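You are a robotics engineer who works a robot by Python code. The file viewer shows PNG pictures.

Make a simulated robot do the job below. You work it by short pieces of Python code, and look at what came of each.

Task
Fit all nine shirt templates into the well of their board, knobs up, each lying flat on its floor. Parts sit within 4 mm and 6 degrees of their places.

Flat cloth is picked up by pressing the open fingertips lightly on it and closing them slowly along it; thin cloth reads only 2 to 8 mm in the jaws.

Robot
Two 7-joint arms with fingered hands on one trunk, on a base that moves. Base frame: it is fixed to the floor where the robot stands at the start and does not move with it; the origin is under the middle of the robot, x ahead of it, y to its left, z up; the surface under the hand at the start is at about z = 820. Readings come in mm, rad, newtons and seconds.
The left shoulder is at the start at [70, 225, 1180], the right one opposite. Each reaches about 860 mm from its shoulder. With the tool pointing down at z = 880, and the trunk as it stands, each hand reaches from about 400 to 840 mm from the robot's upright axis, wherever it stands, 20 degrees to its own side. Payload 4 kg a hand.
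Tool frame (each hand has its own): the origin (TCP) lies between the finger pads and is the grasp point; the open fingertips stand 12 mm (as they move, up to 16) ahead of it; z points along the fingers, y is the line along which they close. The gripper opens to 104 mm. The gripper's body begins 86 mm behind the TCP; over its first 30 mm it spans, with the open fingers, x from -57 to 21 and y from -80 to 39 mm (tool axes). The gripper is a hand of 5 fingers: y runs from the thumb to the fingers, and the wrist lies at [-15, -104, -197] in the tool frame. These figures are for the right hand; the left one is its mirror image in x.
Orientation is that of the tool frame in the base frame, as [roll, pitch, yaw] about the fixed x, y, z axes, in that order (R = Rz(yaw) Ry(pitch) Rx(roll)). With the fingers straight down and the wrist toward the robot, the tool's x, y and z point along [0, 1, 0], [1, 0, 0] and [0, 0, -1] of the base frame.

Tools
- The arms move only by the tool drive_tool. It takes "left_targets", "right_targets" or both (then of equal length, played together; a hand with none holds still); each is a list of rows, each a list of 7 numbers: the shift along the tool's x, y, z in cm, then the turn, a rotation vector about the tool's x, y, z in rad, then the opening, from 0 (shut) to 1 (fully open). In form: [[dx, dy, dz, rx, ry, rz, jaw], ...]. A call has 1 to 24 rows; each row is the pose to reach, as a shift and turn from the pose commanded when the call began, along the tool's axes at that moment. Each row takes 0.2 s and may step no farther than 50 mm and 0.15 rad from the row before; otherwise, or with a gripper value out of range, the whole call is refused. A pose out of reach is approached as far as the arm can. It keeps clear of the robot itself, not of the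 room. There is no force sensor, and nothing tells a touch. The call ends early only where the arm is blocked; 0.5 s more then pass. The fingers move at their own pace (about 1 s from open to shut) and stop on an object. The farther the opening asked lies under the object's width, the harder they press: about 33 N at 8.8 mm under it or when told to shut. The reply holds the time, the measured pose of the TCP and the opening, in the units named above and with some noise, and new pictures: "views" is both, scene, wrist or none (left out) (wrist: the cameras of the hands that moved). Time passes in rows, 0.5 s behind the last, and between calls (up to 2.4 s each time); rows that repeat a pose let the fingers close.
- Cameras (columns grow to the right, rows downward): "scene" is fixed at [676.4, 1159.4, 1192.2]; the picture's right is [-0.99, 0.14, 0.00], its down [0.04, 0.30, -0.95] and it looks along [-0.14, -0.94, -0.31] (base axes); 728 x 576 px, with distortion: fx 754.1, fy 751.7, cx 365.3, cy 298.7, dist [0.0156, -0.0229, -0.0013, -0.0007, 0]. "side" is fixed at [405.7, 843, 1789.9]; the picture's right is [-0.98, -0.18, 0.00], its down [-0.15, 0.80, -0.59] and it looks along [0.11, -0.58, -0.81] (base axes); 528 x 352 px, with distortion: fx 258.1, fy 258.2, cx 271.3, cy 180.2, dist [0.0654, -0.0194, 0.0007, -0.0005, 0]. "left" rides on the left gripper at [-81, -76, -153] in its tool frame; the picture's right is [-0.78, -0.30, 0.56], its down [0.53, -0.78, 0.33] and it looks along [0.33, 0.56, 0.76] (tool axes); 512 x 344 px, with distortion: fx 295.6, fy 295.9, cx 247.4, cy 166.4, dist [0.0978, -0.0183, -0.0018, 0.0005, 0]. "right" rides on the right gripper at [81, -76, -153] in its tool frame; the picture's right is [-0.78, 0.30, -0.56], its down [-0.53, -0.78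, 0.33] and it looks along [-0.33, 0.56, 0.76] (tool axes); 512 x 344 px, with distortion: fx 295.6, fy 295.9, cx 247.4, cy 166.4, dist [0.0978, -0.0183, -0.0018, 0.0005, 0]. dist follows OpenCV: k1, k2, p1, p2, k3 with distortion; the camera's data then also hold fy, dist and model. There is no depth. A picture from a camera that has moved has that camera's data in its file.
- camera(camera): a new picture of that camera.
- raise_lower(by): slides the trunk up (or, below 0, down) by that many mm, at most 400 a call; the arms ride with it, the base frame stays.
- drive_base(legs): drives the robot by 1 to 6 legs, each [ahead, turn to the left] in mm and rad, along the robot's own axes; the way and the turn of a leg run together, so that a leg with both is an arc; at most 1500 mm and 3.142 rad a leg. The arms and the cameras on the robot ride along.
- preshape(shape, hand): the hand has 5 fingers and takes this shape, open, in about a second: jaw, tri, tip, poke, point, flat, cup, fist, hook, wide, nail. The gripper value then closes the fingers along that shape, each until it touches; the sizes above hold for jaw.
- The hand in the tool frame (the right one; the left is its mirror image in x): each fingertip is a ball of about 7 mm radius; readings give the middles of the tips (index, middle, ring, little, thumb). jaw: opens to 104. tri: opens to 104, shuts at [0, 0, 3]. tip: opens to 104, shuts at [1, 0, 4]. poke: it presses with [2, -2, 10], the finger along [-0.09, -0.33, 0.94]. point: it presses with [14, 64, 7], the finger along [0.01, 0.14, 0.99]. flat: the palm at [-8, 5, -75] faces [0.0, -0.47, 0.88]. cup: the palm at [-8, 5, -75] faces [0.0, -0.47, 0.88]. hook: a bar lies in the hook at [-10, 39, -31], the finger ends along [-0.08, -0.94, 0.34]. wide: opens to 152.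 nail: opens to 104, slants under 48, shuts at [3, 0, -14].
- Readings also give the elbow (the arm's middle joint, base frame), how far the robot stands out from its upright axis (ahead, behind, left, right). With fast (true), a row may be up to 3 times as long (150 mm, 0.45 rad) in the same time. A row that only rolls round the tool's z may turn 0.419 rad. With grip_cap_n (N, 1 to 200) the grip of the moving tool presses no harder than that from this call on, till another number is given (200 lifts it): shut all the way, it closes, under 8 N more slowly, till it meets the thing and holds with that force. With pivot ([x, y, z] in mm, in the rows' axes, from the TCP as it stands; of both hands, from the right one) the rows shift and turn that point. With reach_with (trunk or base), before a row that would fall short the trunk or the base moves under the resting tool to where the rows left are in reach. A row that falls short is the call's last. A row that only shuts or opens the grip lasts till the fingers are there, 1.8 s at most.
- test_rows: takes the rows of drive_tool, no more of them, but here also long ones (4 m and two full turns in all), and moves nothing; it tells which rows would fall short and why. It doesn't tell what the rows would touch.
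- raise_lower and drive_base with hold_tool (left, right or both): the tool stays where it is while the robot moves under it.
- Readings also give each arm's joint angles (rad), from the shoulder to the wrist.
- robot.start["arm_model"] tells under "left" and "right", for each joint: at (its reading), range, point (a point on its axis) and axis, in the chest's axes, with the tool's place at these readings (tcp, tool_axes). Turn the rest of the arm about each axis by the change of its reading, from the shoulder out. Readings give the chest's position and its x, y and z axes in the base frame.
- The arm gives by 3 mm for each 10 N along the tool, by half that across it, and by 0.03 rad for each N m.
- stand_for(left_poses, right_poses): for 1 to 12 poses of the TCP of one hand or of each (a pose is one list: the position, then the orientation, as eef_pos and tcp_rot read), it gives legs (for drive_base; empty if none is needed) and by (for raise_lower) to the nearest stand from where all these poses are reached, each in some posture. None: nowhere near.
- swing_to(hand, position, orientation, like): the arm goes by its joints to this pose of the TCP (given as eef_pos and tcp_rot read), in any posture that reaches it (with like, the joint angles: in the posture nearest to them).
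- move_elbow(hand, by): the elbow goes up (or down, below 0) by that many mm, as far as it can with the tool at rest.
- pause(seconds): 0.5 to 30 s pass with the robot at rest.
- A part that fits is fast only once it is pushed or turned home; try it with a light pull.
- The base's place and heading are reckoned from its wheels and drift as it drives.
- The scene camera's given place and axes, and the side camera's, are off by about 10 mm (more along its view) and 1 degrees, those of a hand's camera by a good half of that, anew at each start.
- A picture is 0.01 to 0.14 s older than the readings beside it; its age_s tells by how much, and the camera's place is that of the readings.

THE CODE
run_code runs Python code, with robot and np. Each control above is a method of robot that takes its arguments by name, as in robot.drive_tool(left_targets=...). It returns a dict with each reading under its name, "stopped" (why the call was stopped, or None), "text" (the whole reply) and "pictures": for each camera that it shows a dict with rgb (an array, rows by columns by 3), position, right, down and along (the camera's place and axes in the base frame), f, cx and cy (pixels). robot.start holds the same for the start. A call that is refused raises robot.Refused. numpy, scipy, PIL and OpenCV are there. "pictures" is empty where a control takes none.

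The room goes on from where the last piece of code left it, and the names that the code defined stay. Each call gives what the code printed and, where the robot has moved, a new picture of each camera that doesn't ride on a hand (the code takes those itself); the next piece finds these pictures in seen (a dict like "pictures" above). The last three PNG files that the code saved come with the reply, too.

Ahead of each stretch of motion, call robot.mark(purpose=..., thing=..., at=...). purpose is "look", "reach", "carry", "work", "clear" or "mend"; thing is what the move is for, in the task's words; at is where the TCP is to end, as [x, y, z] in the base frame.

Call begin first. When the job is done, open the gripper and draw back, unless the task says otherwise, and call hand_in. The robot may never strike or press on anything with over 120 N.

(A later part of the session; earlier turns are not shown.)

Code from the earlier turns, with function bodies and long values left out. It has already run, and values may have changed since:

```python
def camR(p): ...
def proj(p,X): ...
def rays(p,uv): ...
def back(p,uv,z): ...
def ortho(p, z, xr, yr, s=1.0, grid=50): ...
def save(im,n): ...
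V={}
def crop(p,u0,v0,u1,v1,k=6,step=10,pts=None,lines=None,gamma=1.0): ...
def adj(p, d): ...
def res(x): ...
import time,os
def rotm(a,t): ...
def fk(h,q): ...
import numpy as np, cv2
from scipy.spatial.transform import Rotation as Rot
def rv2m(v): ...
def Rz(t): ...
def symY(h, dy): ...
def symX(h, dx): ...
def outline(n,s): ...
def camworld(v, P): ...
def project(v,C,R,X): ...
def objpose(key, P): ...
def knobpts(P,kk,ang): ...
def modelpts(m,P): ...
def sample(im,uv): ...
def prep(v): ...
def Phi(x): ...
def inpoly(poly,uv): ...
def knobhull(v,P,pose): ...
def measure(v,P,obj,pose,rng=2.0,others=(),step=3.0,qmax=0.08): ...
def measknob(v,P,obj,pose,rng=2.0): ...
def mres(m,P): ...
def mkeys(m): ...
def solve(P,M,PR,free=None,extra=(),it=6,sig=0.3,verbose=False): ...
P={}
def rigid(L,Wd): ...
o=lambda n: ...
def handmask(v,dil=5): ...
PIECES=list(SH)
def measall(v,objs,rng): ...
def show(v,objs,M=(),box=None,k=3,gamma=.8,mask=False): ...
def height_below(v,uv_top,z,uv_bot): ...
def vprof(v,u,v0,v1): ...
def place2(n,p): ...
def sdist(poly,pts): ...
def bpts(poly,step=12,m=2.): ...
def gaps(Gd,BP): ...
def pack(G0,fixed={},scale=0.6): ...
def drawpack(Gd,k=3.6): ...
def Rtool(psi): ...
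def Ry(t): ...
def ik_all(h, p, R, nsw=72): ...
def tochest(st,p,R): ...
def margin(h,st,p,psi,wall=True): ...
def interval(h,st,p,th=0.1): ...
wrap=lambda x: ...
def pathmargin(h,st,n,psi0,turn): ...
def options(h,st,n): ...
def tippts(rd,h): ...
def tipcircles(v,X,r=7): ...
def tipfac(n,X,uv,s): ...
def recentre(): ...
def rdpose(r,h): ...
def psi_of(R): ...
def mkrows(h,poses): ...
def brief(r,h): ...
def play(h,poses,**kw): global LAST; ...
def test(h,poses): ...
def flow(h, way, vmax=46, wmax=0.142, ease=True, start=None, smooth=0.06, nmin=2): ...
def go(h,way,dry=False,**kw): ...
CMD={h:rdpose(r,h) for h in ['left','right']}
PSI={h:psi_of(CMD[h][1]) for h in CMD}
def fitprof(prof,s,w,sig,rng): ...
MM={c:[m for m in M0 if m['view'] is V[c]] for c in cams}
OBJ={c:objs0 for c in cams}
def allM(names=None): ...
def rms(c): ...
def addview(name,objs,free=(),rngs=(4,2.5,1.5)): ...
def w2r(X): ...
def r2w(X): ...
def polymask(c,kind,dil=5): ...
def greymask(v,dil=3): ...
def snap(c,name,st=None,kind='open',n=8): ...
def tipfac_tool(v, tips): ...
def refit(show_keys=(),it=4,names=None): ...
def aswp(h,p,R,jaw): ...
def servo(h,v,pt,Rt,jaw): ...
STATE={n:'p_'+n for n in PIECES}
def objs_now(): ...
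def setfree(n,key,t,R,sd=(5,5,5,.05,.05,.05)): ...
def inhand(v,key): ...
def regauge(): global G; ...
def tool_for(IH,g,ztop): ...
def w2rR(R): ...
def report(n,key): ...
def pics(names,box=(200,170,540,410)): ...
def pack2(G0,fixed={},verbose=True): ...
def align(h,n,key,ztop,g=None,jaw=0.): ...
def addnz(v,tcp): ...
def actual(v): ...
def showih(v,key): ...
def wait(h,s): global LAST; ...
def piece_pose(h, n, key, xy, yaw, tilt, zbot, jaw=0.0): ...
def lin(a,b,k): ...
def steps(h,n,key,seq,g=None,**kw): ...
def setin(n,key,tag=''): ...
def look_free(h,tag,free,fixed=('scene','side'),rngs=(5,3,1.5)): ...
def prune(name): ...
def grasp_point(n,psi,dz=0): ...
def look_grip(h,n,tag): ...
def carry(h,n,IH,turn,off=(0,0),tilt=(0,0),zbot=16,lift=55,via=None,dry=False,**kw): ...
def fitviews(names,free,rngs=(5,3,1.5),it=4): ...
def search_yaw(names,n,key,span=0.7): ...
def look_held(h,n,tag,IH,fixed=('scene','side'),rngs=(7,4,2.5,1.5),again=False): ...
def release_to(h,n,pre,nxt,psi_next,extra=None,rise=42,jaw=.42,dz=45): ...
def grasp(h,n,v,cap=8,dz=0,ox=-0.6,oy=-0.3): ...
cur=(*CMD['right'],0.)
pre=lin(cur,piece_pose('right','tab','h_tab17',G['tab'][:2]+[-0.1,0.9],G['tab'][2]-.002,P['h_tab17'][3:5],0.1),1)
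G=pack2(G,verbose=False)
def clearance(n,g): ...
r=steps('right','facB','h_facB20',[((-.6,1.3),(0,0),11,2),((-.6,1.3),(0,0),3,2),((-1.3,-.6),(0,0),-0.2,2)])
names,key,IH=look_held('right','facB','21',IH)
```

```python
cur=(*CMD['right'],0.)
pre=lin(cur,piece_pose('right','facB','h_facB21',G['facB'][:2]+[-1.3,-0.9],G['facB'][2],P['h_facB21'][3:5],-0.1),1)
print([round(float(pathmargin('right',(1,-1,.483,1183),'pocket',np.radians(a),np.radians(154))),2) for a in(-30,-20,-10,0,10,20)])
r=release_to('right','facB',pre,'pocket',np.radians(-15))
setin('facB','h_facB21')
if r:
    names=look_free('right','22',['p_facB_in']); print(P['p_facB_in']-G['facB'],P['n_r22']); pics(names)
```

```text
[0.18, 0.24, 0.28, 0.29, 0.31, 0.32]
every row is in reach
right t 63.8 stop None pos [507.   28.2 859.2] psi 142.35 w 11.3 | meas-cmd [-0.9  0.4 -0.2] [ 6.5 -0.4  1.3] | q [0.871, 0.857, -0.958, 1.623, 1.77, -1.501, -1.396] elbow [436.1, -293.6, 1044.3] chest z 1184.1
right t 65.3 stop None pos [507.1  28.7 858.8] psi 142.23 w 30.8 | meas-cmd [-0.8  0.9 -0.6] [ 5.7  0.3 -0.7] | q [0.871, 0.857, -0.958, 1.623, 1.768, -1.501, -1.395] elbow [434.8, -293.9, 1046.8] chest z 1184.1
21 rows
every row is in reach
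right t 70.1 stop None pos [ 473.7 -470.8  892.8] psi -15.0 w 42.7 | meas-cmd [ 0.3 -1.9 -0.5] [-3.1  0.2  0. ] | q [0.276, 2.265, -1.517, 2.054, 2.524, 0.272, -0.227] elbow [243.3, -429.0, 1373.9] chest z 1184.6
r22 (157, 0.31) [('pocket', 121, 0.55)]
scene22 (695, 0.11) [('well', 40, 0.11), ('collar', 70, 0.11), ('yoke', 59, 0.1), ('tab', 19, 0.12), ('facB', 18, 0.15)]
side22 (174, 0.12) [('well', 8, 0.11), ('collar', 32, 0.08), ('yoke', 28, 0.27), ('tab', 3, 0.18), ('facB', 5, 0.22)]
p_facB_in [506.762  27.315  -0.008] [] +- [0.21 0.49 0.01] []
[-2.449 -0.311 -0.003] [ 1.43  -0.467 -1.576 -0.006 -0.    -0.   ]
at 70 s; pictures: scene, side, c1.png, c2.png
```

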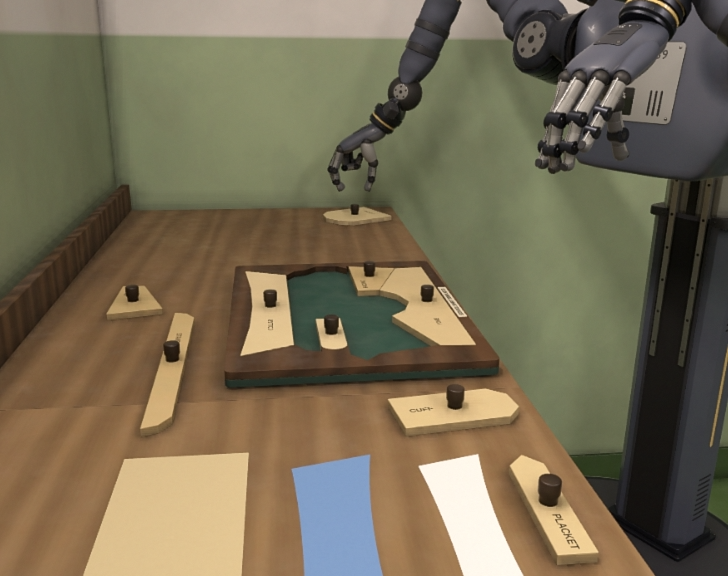

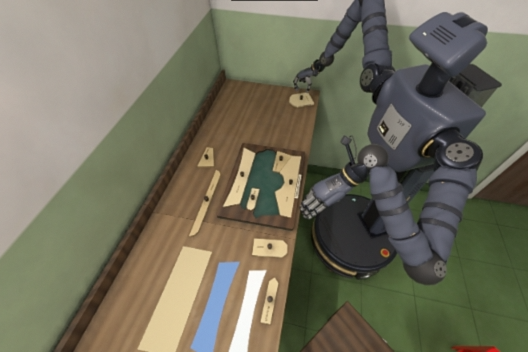

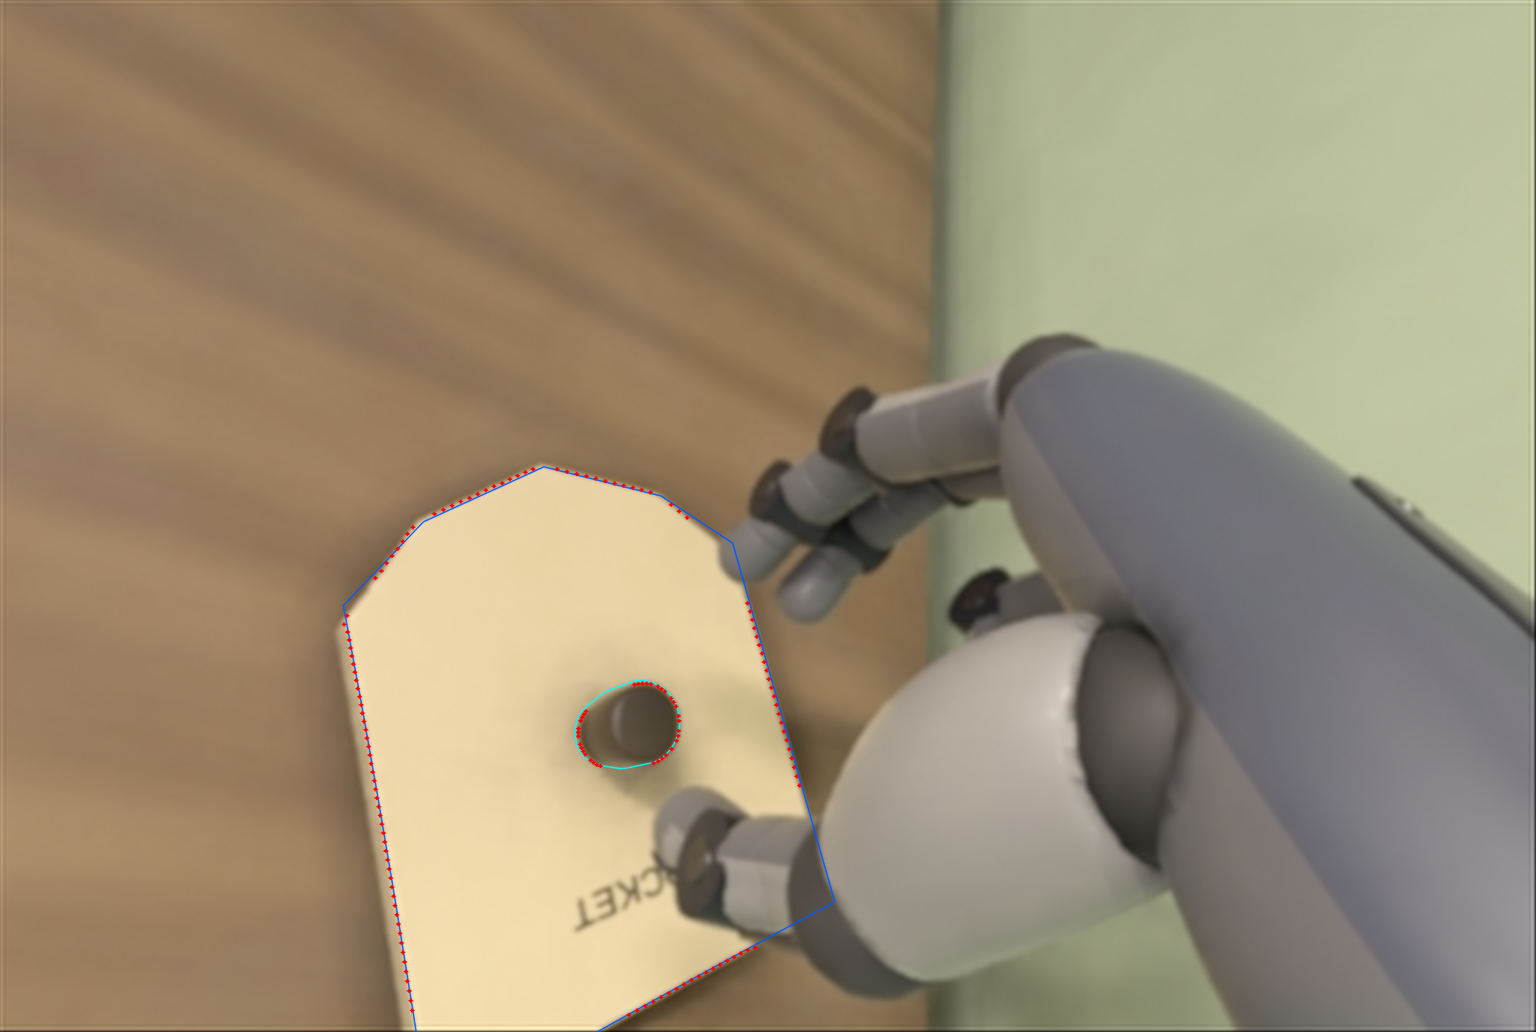

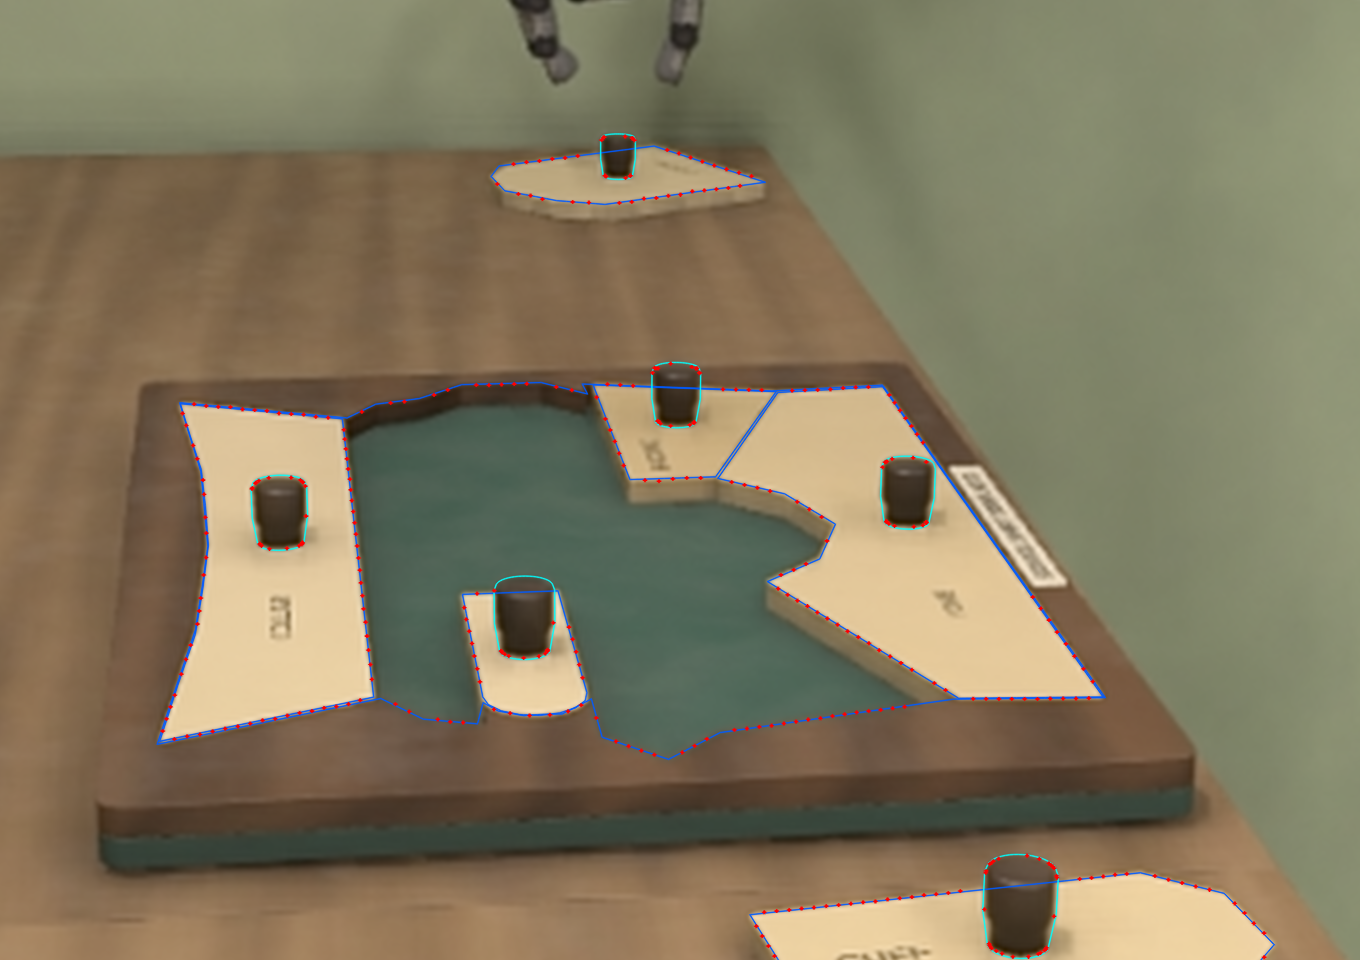

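```python
prune('scene22'); prune('side22')
for c in ['scene21','side21','side20','scene18','side18','scene8','side8','scene13','side13']: MM.pop(c,None)
for c in ['r20','r21']: MM[c]=[m for m in MM[c] if m['obj']!='well']
refit(it=3); MM['r22']=measall(V['r22'],OBJ['r22'],2.5); refit(it=3); MM['r22']=measall(V['r22'],OBJ['r22'],1.5)
sd=refit(['H','p_pocket','s_pocket','p_well','n_r22','p_facB_in'],it=3); print(rms('r22'))
WEAK=set(); G=pack2(G); G=pack2(G,verbose=False)
for n in PIECES:
    if '_in' in STATE[n]: print(n,P[STATE[n]]-G[n])
# dry run of descent and carry from here
g=grasp_point('pocket',PSI['right']); tgt=w2r(np.r_[G['pocket'][:2],875]); turn=wrap(G['pocket'][2]-P['p_pocket'][2]); print(np.degrees(turn))
poses,_=flow('right',[(g,PSI['right'],.3),(g+[0,0,50],PSI['right']+.05,0),(tgt+[0,-20,30],PSI['right']+turn,0),(tgt-[0,0,15],PSI['right']+turn,0)],smooth=0)
print(test('right',poses))
```

```text
H [821.073   9.172 833.042 842.271] +- [0.41 0.08 0.4  0.4 ]
p_pocket [ 469.235 -472.687   -2.692] +- [0.79 0.82 0.  ]
s_pocket [ 61.043  55.338 -40.335  55.067 -61.642  34.495 -73.304  -0.005] +- [0.22 0.24 0.36 0.22 0.33 0.45 0.27 0.14]
p_well [557.076 155.405   0.003] +- [0.64 0.82 0.  ]
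n_r22 [ 0.731 -0.749 -0.401 -0.    -0.001 -0.   ] +- [0.54 0.54 0.58 0.   0.   0.  ]
p_facB_in [506.803  27.312  -0.006] +- [0.45 0.82 0.02]
(162, 0.09)
gaps [1.317 2.049]
collar [662.9469, 155.554, -0.0026] {'well': (1.1, 1.3), 'stand': (2.0, 2.0)}
stand [620.4837, 155.2664, -0.0022] {'well': (-0.2, 1.5), 'collar': (2.0, 2.0), 'pocket': (1.8, 2.1), 'cuff': (2.0, 2.1), 'tab': (2.1, 2.1)}
yoke [442.2758, 155.9548, -0.0015] {'well': (1.2, 1.4), 'pocket': (1.6, 2.1), 'facA': (2.0, 2.1), 'facB': (2.1, 2.1)}
pocket [543.6921, 155.4438, 0.0017] {'stand': (1.9, 2.1), 'yoke': (1.6, 2.1), 'cuff': (1.8, 1.8), 'placket': (1.8, 1.9), 'tab': (1.9, 2.0), 'facA': (0.4, 0.7), 'facB': (1.9, 1.9)}
cuff [571.4364, 34.3965, -0.0009] {'well': (0.8, 1.2), 'stand': (2.0, 2.1), 'pocket': (1.8, 1.8), 'facB': (2.0, 2.1)}
placket [554.7479, 280.7102, -0.0014] {'well': (1.0, 1.3), 'pocket': (1.8, 1.9), 'tab': (2.1, 2.1), 'facA': (2.0, 2.1)}
tab [588.8254, 265.7315, -0.002] {'well': (0.5, 1.3), 'stand': (2.1, 2.1), 'pocket': (1.9, 2.0), 'placket': (2.1, 2.1)}
facA [509.8364, 283.4862, 0.0047] {'well': (1.0, 1.1), 'yoke': (2.0, 2.1), 'pocket': (0.5, 0.6), 'placket': (2.0, 2.1)}
facB [509.1678, 27.584, -0.0037] {'well': (1.3, 1.3), 'yoke': (2.1, 2.1), 'pocket': (1.9, 1.9), 'cuff': (2.0, 2.1)}
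collar [ 1.042 -0.425  0.001]
yoke [-0.915  0.767 -0.   ]
tab [-0.073  1.161 -0.001]
facB [-2.365 -0.274 -0.003]
154.3187978078199
every row is in reach
True
at 70 s; pictures: scene, side
```

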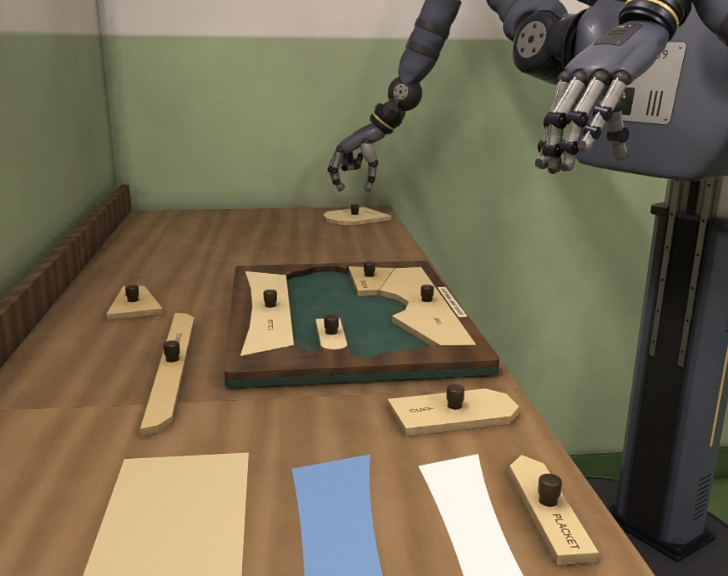

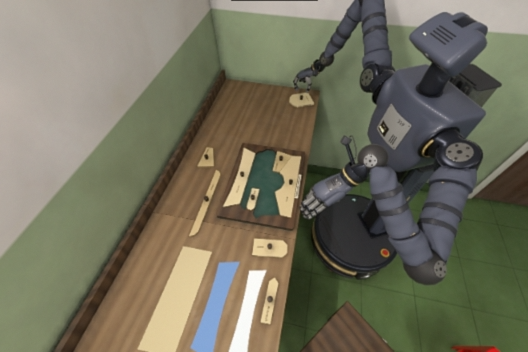

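```python
r=grasp('right','pocket',V['r22'],ox=0.0,oy=0.0)
IH=look_grip('right','pocket','23')
for off in [(0,0,0),(2.5,.4,0),(-1.3,.3,0)]: print(off,clearance('pocket',G['pocket']+off))
if abs(IH[0][0])<1.6 and 8<r['right_gripper_width']<16:
    r=carry('right','pocket',IH,np.radians(154),off=(2.5,.4),tilt=(0,0),zbot=13.5,lift=52)
    if r:
        print(r['right_fingertips']); names,key,IH=look_held('right','pocket','24',IH)
```

```text
shift [ -1.5  -0.5 -46.2]
every row is in reach
right t 73.2 stop None pos [ 472.3 -470.1  847.5] psi -14.94 w 11.3 | meas-cmd [ 0.5 -0.7  0.4] [-0.2 -2.4  1. ] | q [0.262, 2.131, -1.557, 1.997, 2.506, 0.361, -0.229] elbow [266.9, -441.6, 1338.4] chest z 1184.6
[[9.9, 12.1, 4.0], [-9.1, 11.8, 4.3], [-25.2, -7.8, -61.7], [-36.1, -8.1, -67.0], [0.4, -15.9, 2.8]]
r23 (130, 0.08) [('pocket', 115, 0.09)]
h_pocket23 [ 469.66  -473.078  828.42 ] [    2.     -0.1 -2694.8] +- [0.89 0.89 0.8 ] [3.4 3.  2.8]
moved [ 0.424 -0.391] z -1.8253576852886386 yaw -0.002711238749415923
r23 in hand [-0.88  0.39 18.31] tilt [-4.9  1.3] yaw -2426.4 | tool-cmd [ 1.26 -0.27 -0.75] [ 1.2 -4.3 -0.8]
(0, 0, 0) {'well': 55.34, 'yoke': 1.71, 'tab': 3.05, 'facB': 2.19}
(2.5, 0.4, 0) {'well': 57.84, 'yoke': 3.73, 'tab': 2.66, 'facB': 2.6}
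(-1.3, 0.3, 0) {'well': 54.04, 'yoke': 1.03, 'tab': 2.75, 'facB': 2.49}
24 rows
every row is in reach
right t 78.9 stop None pos [544.9 157.  873.9] psi 139.36 w 10.7 | meas-cmd [-1.2 -0.9  0.2] [ 1.4  1.7 -1.1] | q [0.995, 0.421, -0.859, 1.194, 1.557, -1.621, -1.349] elbow [458.7, -152.4, 1030.7] chest z 1186.3
[[8.5, 11.0, 4.3], [-7.1, 11.9, 4.5], [-26.1, -4.1, -64.6], [-36.4, -5.6, -69.8], [1.0, -14.6, 2.6]]
yaw search -0.028
r24 (442, 0.25) [('collar', 53, 0.24), ('yoke', 131, 0.22), ('pocket', 105, 0.3), ('cuff', 11, 0.08), ('placket', 16, 0.12), ('facB', 55, 0.09)]
scene24 (679, 0.12) [('well', 38, 0.14), ('collar', 69, 0.12), ('yoke', 52, 0.1), ('pocket', 44, 0.25), ('tab', 19, 0.11), ('facB', 4, 0.3)]
side24 (160, 0.12) [('well', 6, 0.12), ('collar', 27, 0.1), ('yoke', 25, 0.31), ('pocket', 9, 0.39), ('tab', 2, 0.14), ('facB', 1, 0.03)]
h_pocket24 [545.827 155.529 856.026] [ -3.4 -18.    2. ] +- [0.07 0.09 0.09] [1.8 2.2 2.1]
off target [2.13 0.08] yaw mrad 0.7 bottom over floor 12.49 15.1
r24 in hand [-0.91  0.23 18.79] tilt [-12.7  19.9] yaw -2423.3 | tool-cmd [-0.48 -0.28  0.79] [ 2.9  1.2 -2.4]
at 79 s; pictures: scene, side, c1.png, c2.png
```

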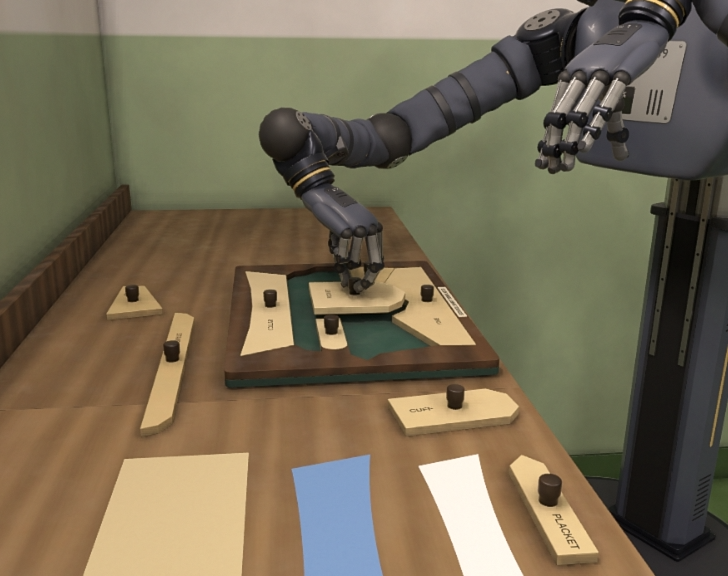

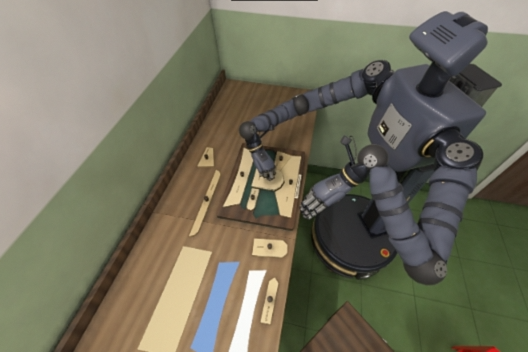

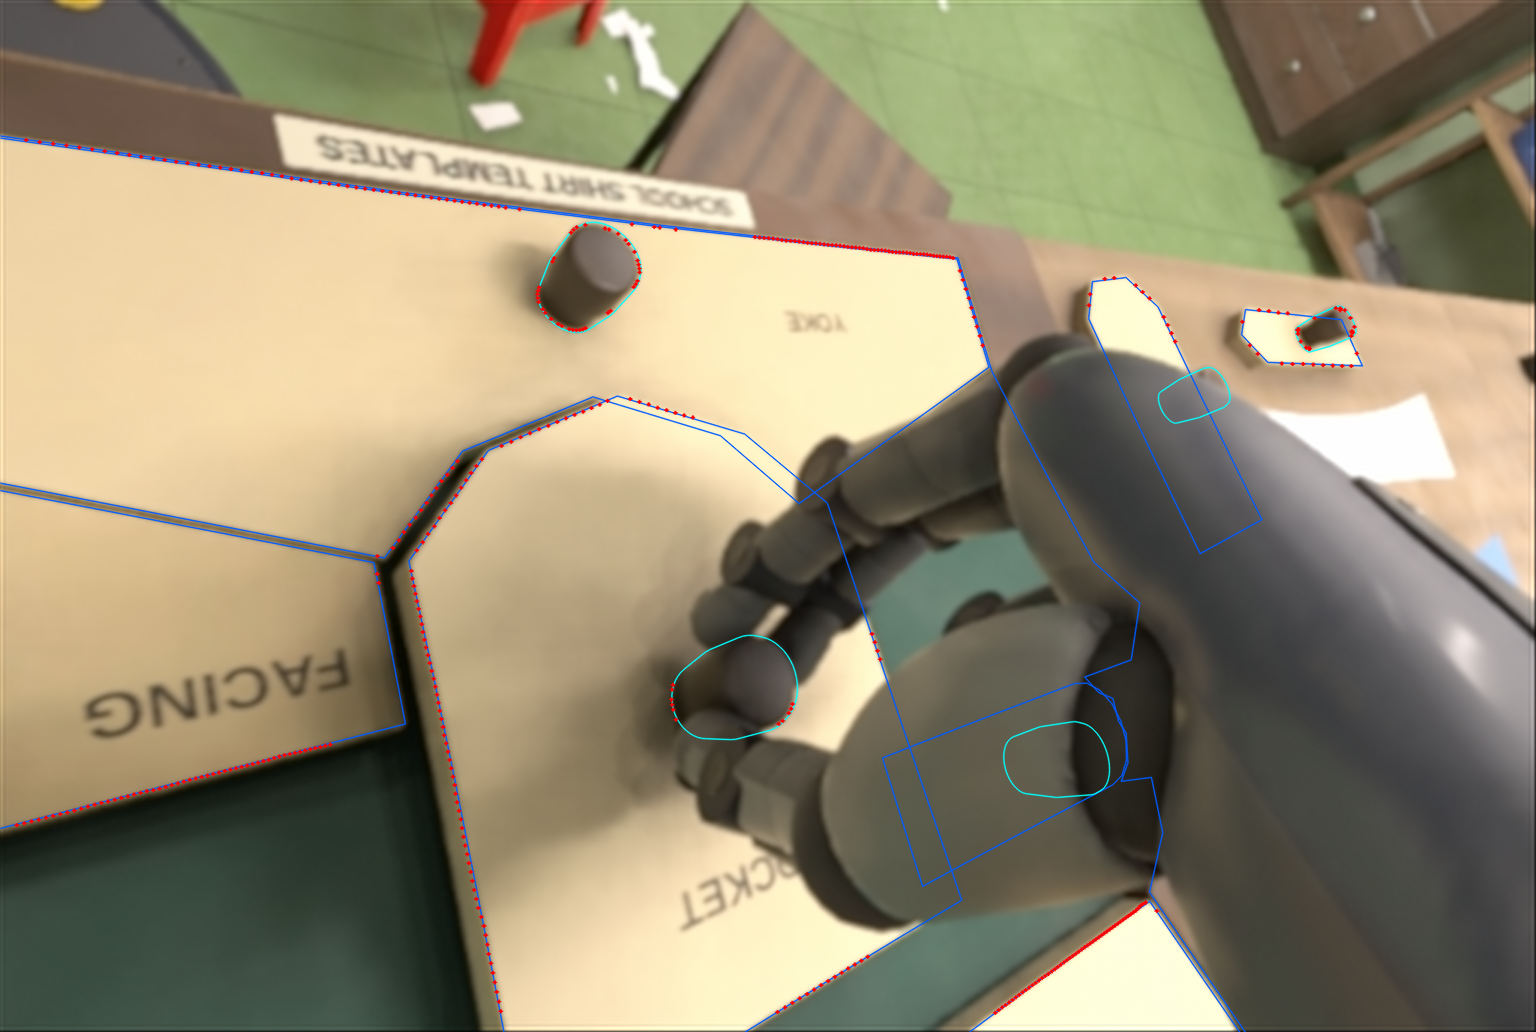

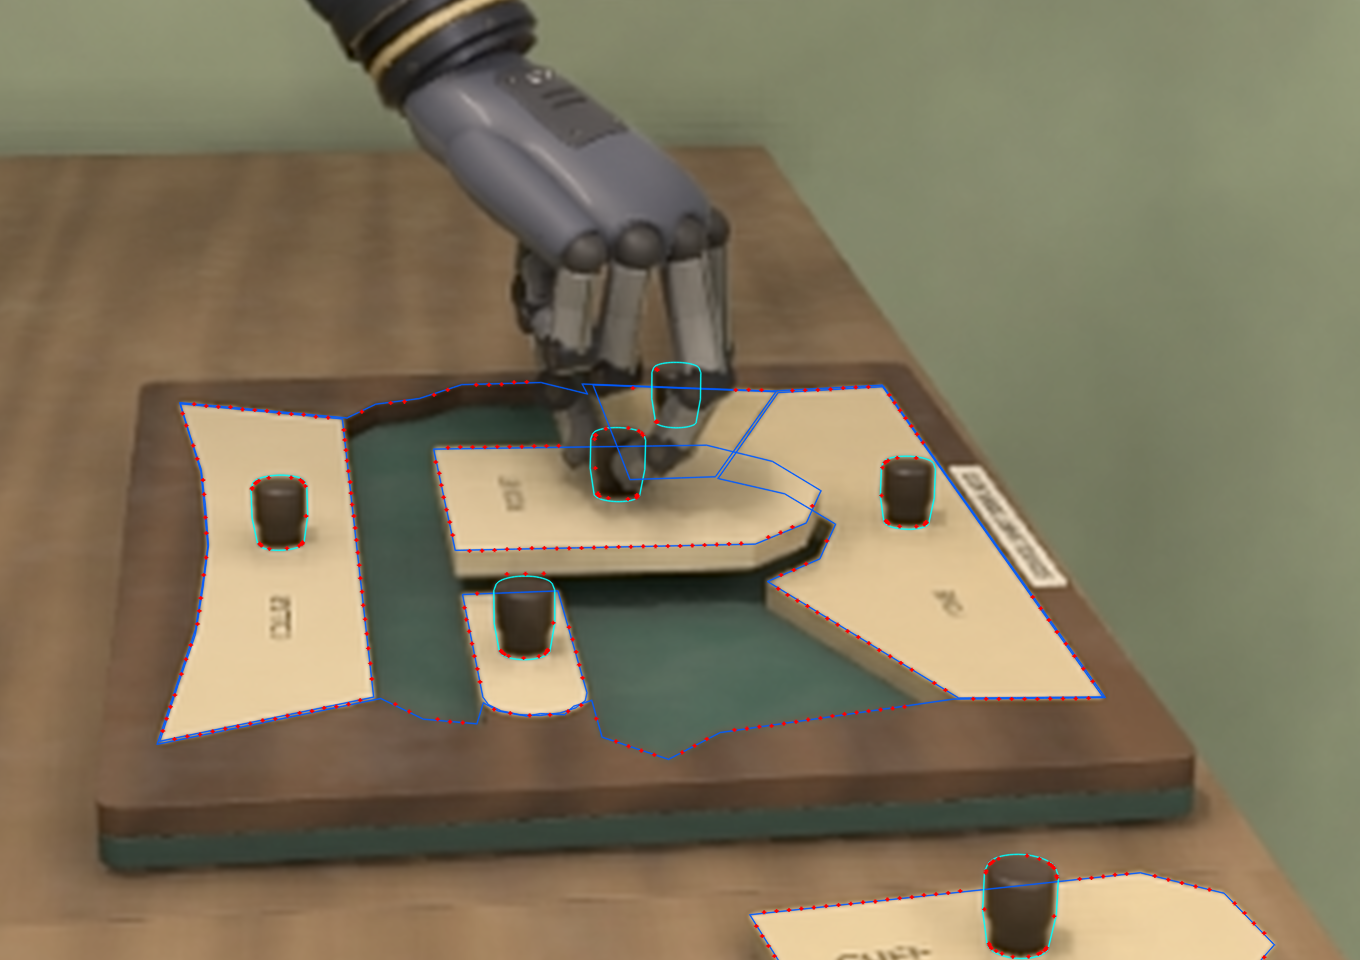

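```python
r=steps('right','pocket','h_pocket24',[((2,.3),(0,0),9,1),((1.5,.2),(0,0),2,2),((-1.2,0),(0,0),-0.2,2)])
names,key,IH=look_held('right','pocket','25',IH); print(clearance('pocket',P[key][[0,1,5]]))
```

```text
every row is in reach
right t 80.1 stop None pos [543.1 157.6 860.2] psi 139.29 w 10.7 | meas-cmd [ 0.1 -0.2  0.6] [ 3.8  1.2 -1.6] | q [0.976, 0.414, -0.859, 1.171, 1.557, -1.611, -1.374] elbow [455.8, -149.9, 1026.6] chest z 1186.3
yaw search -0.04
r25 (422, 0.19) [('collar', 32, 0.16), ('yoke', 128, 0.19), ('pocket', 69, 0.4), ('cuff', 15, 0.11), ('placket', 16, 0.1), ('facB', 93, 0.13)]
scene25 (671, 0.12) [('well', 38, 0.14), ('collar', 69, 0.12), ('yoke', 48, 0.1), ('pocket', 32, 0.27), ('tab', 18, 0.12), ('facB', 4, 0.4)]
side25 (158, 0.12) [('well', 6, 0.09), ('collar', 25, 0.09), ('yoke', 26, 0.33), ('pocket', 8, 0.26), ('tab', 2, 0.14), ('facB', 1, 0.04)]
h_pocket25 [543.32  155.019 842.219] [ 0.4 -6.5  5.4] +- [0.08 0.09 0.1 ] [2.  2.6 2.9]
off target [-0.38 -0.43] yaw mrad 4.1 bottom over floor -0.47 0.42
r25 in hand [-0.76  0.25 18.68] tilt [-18.1  23.8] yaw -2420.5 | tool-cmd [ 0.46 -0.58  0.89] [ 1.7  1.2 -1.2]
{'well': 54.96, 'yoke': 1.17, 'tab': 3.23, 'facB': 1.6}
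at 80 s; pictures: scene, side, c1.png, c2.png
```

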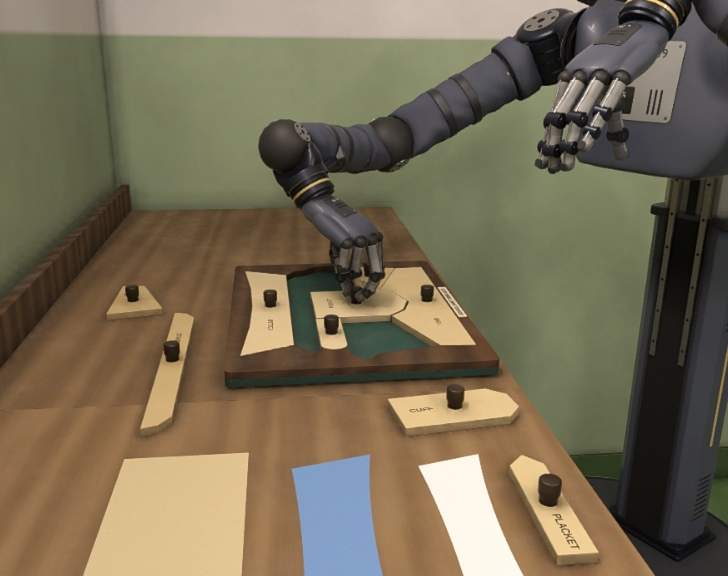

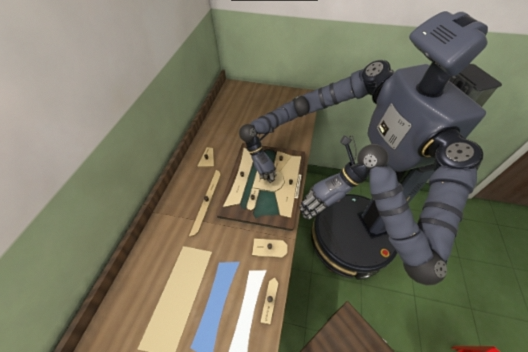

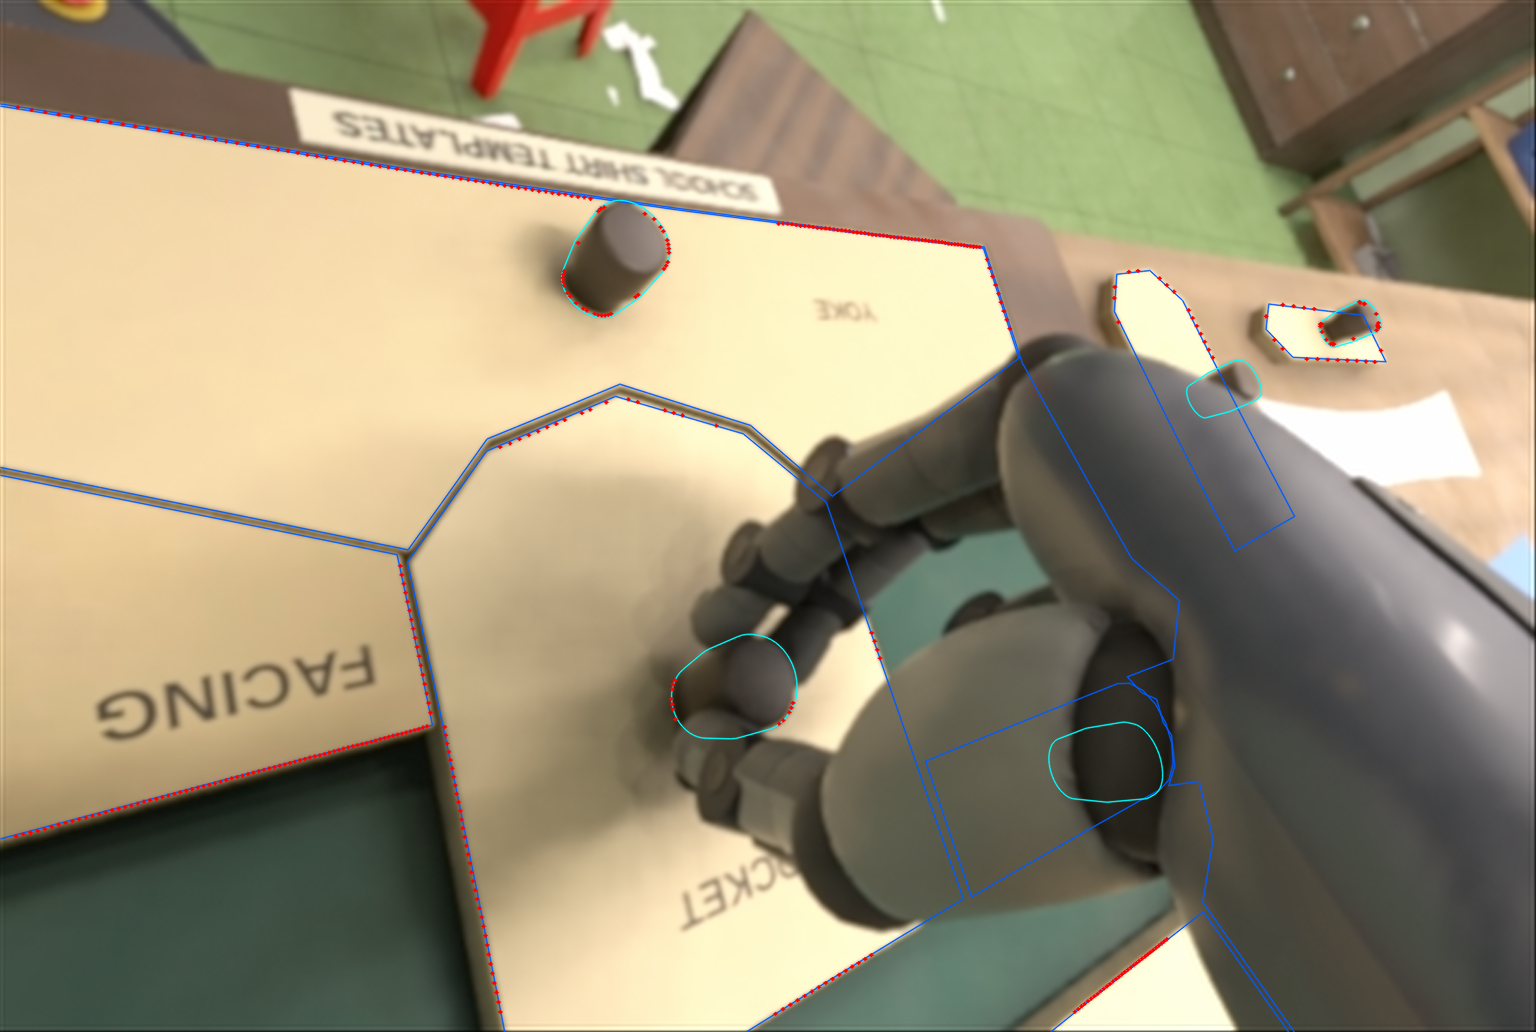

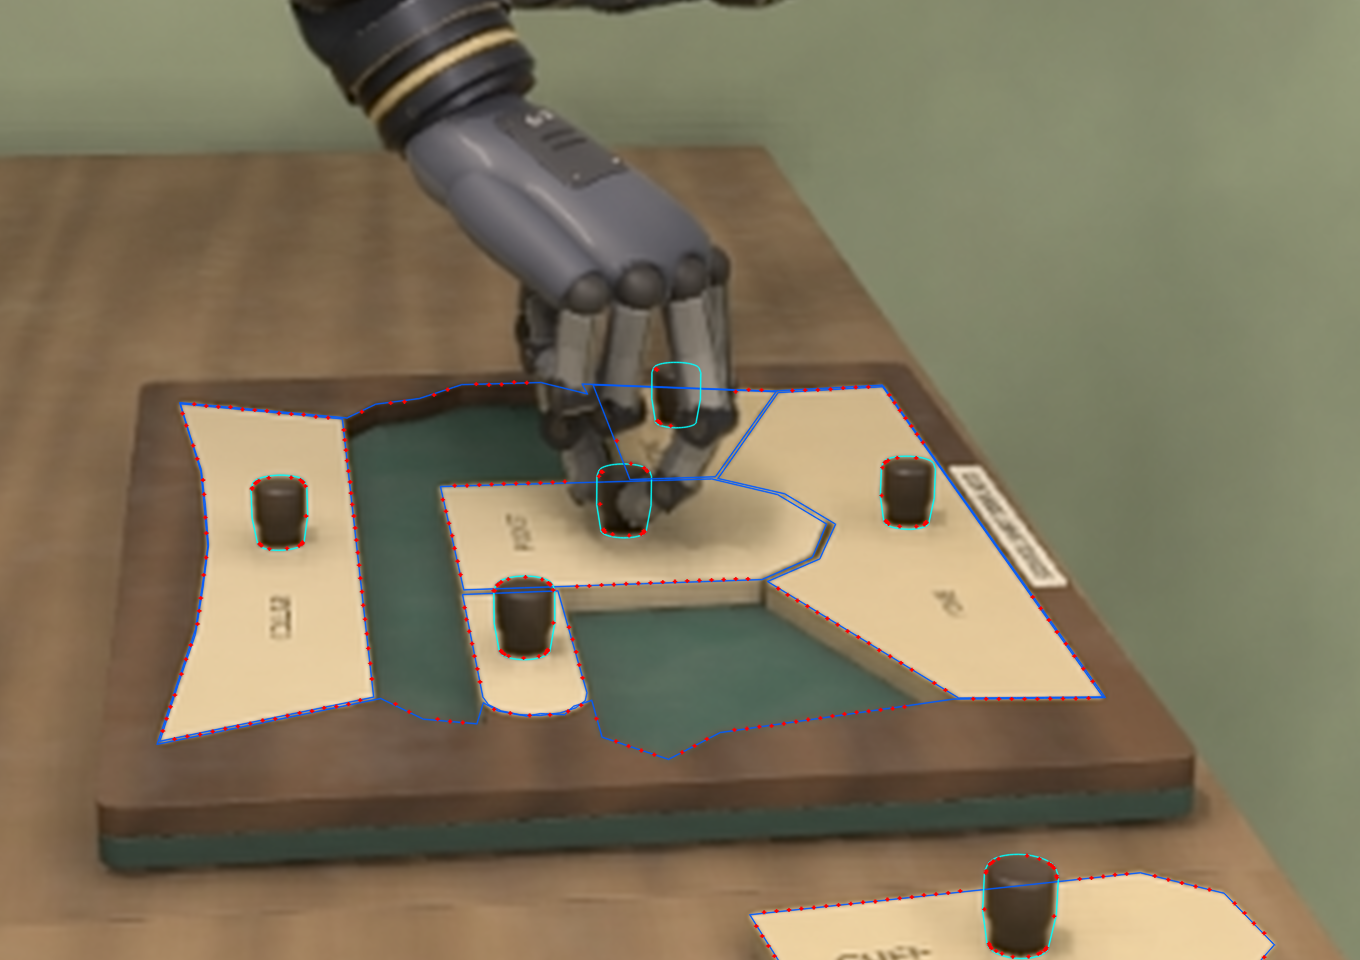

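```python
cand={'stand':[(a,-180) for a in(80,90,100)],'facA':[(a,1) for a in(-70,-60,-50,-40,-30,-20,-10,0,20,40)],'cuff':[(a,83) for a in(-130,-120,-110,-100,-90,-80,-70,-60,-50,-30)],'placket':[(a,-178) for a in(70,80,90)]}
t=time.time()
for bx,by in [(53,28),(71,37),(88,46),(70,0),(88,10)]:
    for hd in (-.15,-.25,-.35,-.45):
        st=(bx,by,hd,1183); row=[]
        for n,cs in cand.items():
            ms=[(round(float(pathmargin('left',st,n,np.radians(a),np.radians(tn))),2),a) for a,tn in cs]; row.append((n,max(ms)))
        print(st,row)
print(time.time()-t)
```

```text
(53, 28, -0.15, 1183) [('stand', (0.44, 80)), ('facA', (0.09, 0)), ('cuff', (0.4, -120)), ('placket', (0.4, 80))]
(53, 28, -0.25, 1183) [('stand', (0.49, 80)), ('facA', (0.18, -30)), ('cuff', (0.3, -110)), ('placket', (0.38, 80))]
(53, 28, -0.35, 1183) [('stand', (0.45, 80)), ('facA', (0.22, -50)), ('cuff', (0.22, -110)), ('placket', (0.31, 90))]
(53, 28, -0.45, 1183) [('stand', (0.45, 80)), ('facA', (0.27, -60)), ('cuff', (0.14, -110)), ('placket', (0.3, 70))]
(71, 37, -0.15, 1183) [('stand', (0.49, 80)), ('facA', (0.16, -30)), ('cuff', (0.37, -120)), ('placket', (0.37, 70))]
(71, 37, -0.25, 1183) [('stand', (0.47, 80)), ('facA', (0.17, -40)), ('cuff', (0.24, -110)), ('placket', (0.33, 70))]
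(71, 37, -0.35, 1183) [('stand', (0.43, 80)), ('facA', (0.25, -60)), ('cuff', (0.18, -110)), ('placket', (0.28, 90))]
(71, 37, -0.45, 1183) [('stand', (0.42, 80)), ('facA', (0.27, -70)), ('cuff', (0.12, -110)), ('placket', (0.28, 70))]
(88, 46, -0.15, 1183) [('stand', (0.46, 80)), ('facA', (0.15, -40)), ('cuff', (0.37, -130)), ('placket', (0.32, 70))]
(88, 46, -0.25, 1183) [('stand', (0.46, 80)), ('facA', (0.17, -50)), ('cuff', (0.24, -120)), ('placket', (0.3, 70))]
(88, 46, -0.35, 1183) [('stand', (0.4, 80)), ('facA', (0.23, -70)), ('cuff', (0.16, -120)), ('placket', (0.27, 70))]
(88, 46, -0.45, 1183) [('stand', (0.4, 80)), ('facA', (0.23, -70)), ('cuff', (0.08, -120)), ('placket', (0.27, 70))]
(70, 0, -0.15, 1183) [('stand', (0.5, 80)), ('facA', (0.22, -30)), ('cuff', (0.36, -120)), ('placket', (0.4, 70))]
(70, 0, -0.25, 1183) [('stand', (0.47, 80)), ('facA', (0.24, -40)), ('cuff', (0.24, -110)), ('placket', (0.36, 90))]
(70, 0, -0.35, 1183) [('stand', (0.46, 80)), ('facA', (0.27, -50)), ('cuff', (0.16, -110)), ('placket', (0.31, 70))]
(70, 0, -0.45, 1183) [('stand', (0.46, 80)), ('facA', (0.32, -60)), ('cuff', (0.09, -110)), ('placket', (0.29, 80))]
(88, 10, -0.15, 1183) [('stand', (0.49, 80)), ('facA', (0.21, -40)), ('cuff', (0.31, -120)), ('placket', (0.38, 70))]
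(88, 10, -0.25, 1183) [('stand', (0.44, 80)), ('facA', (0.23, -50)), ('cuff', (0.2, -120)), ('placket', (0.32, 90))]
(88, 10, -0.35, 1183) [('stand', (0.43, 80)), ('facA', (0.26, -60)), ('cuff', (0.12, -110)), ('placket', (0.29, 70))]
(88, 10, -0.45, 1183) [('stand', (0.43, 80)), ('facA', (0.31, -70)), ('cuff', (0.05, -110)), ('placket', (0.28, 80))]
6.851745367050171
at 80 s; pictures: none, as the robot has not moved
```

```python
release_to('right','pocket',[],None,0)
setin('pocket','h_pocket25')
p0=CMD['right'][0]; tl=Rot.from_matrix(CMD['right'][1]@Rtool(PSI['right']).T).as_rotvec()
park=Rz(.483)@np.array([470,-180,0])+[1,-1,1000]
robot.mark(purpose='clear',thing='pocket template',at=park.round().tolist())
r=go('right',[(p0+[0,0,35],PSI['right'],.34,tl),(park,np.radians(75),.5)])
if r:
    e=Rz(-.483)@(np.array(r['right_elbow'])-[1,-1,0]); print('elbow chest',e,'at L',Rz(-.25)@e+[71,7,0],r['stands out'])
    names=look_free('right','26',['p_pocket_in']); print(P['p_pocket_in']-G['pocket'],P['n_r26']); pics(names)
```

```text
right t 81.6 stop None pos [543.2 157.6 860.7] psi 139.29 w 30.1 | meas-cmd [ 0.2 -0.2  1.1] [ 3.8  1.2 -1.6] | q [0.976, 0.414, -0.859, 1.171, 1.559, -1.613, -1.372] elbow [455.8, -149.9, 1026.6] chest z 1186.3
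10 rows
every row is in reach
right t 84.0 stop None pos [500.7  57.8 999.4] psi 74.73 w 50.9 | meas-cmd [-0.1 -0.1 -0.6] [-0.3  1.1 -4.8] | q [0.843, 0.934, -0.625, 2.14, 1.29, -1.407, 0.124] elbow [431.7, -321.8, 1059.7] chest z 1182.8
elbow chest [ 232.439 -484.136 1059.7  ] at L [ 176.436 -519.591 1059.7  ] [548.0, 270.0, 528.0, 563.0]
r26 (473, 0.18) [('well', 28, 0.12), ('collar', 28, 0.14), ('stand', 25, 0.11), ('yoke', 122, 0.13), ('pocket', 37, 0.23), ('cuff', 20, 0.08), ('tab', 20, 0.3), ('facA', 17, 0.21), ('facB', 47, 0.12)]
scene26 (694, 0.11) [('well', 40, 0.11), ('collar', 69, 0.12), ('yoke', 48, 0.09), ('pocket', 36, 0.09), ('tab', 18, 0.12), ('facB', 11, 0.1)]
side26 (175, 0.12) [('well', 8, 0.1), ('collar', 32, 0.09), ('yoke', 23, 0.22), ('pocket', 16, 0.19), ('tab', 2, 0.13), ('facB', 4, 0.15)]
p_pocket_in [543.18  154.3     0.006] [] +- [0.12 0.11 0.  ] []
[-0.518 -1.144  0.004] [ 0.206 -0.523 -0.169  0.     0.001  0.001]
at 84 s; pictures: scene, side, c1.png, c2.png
```

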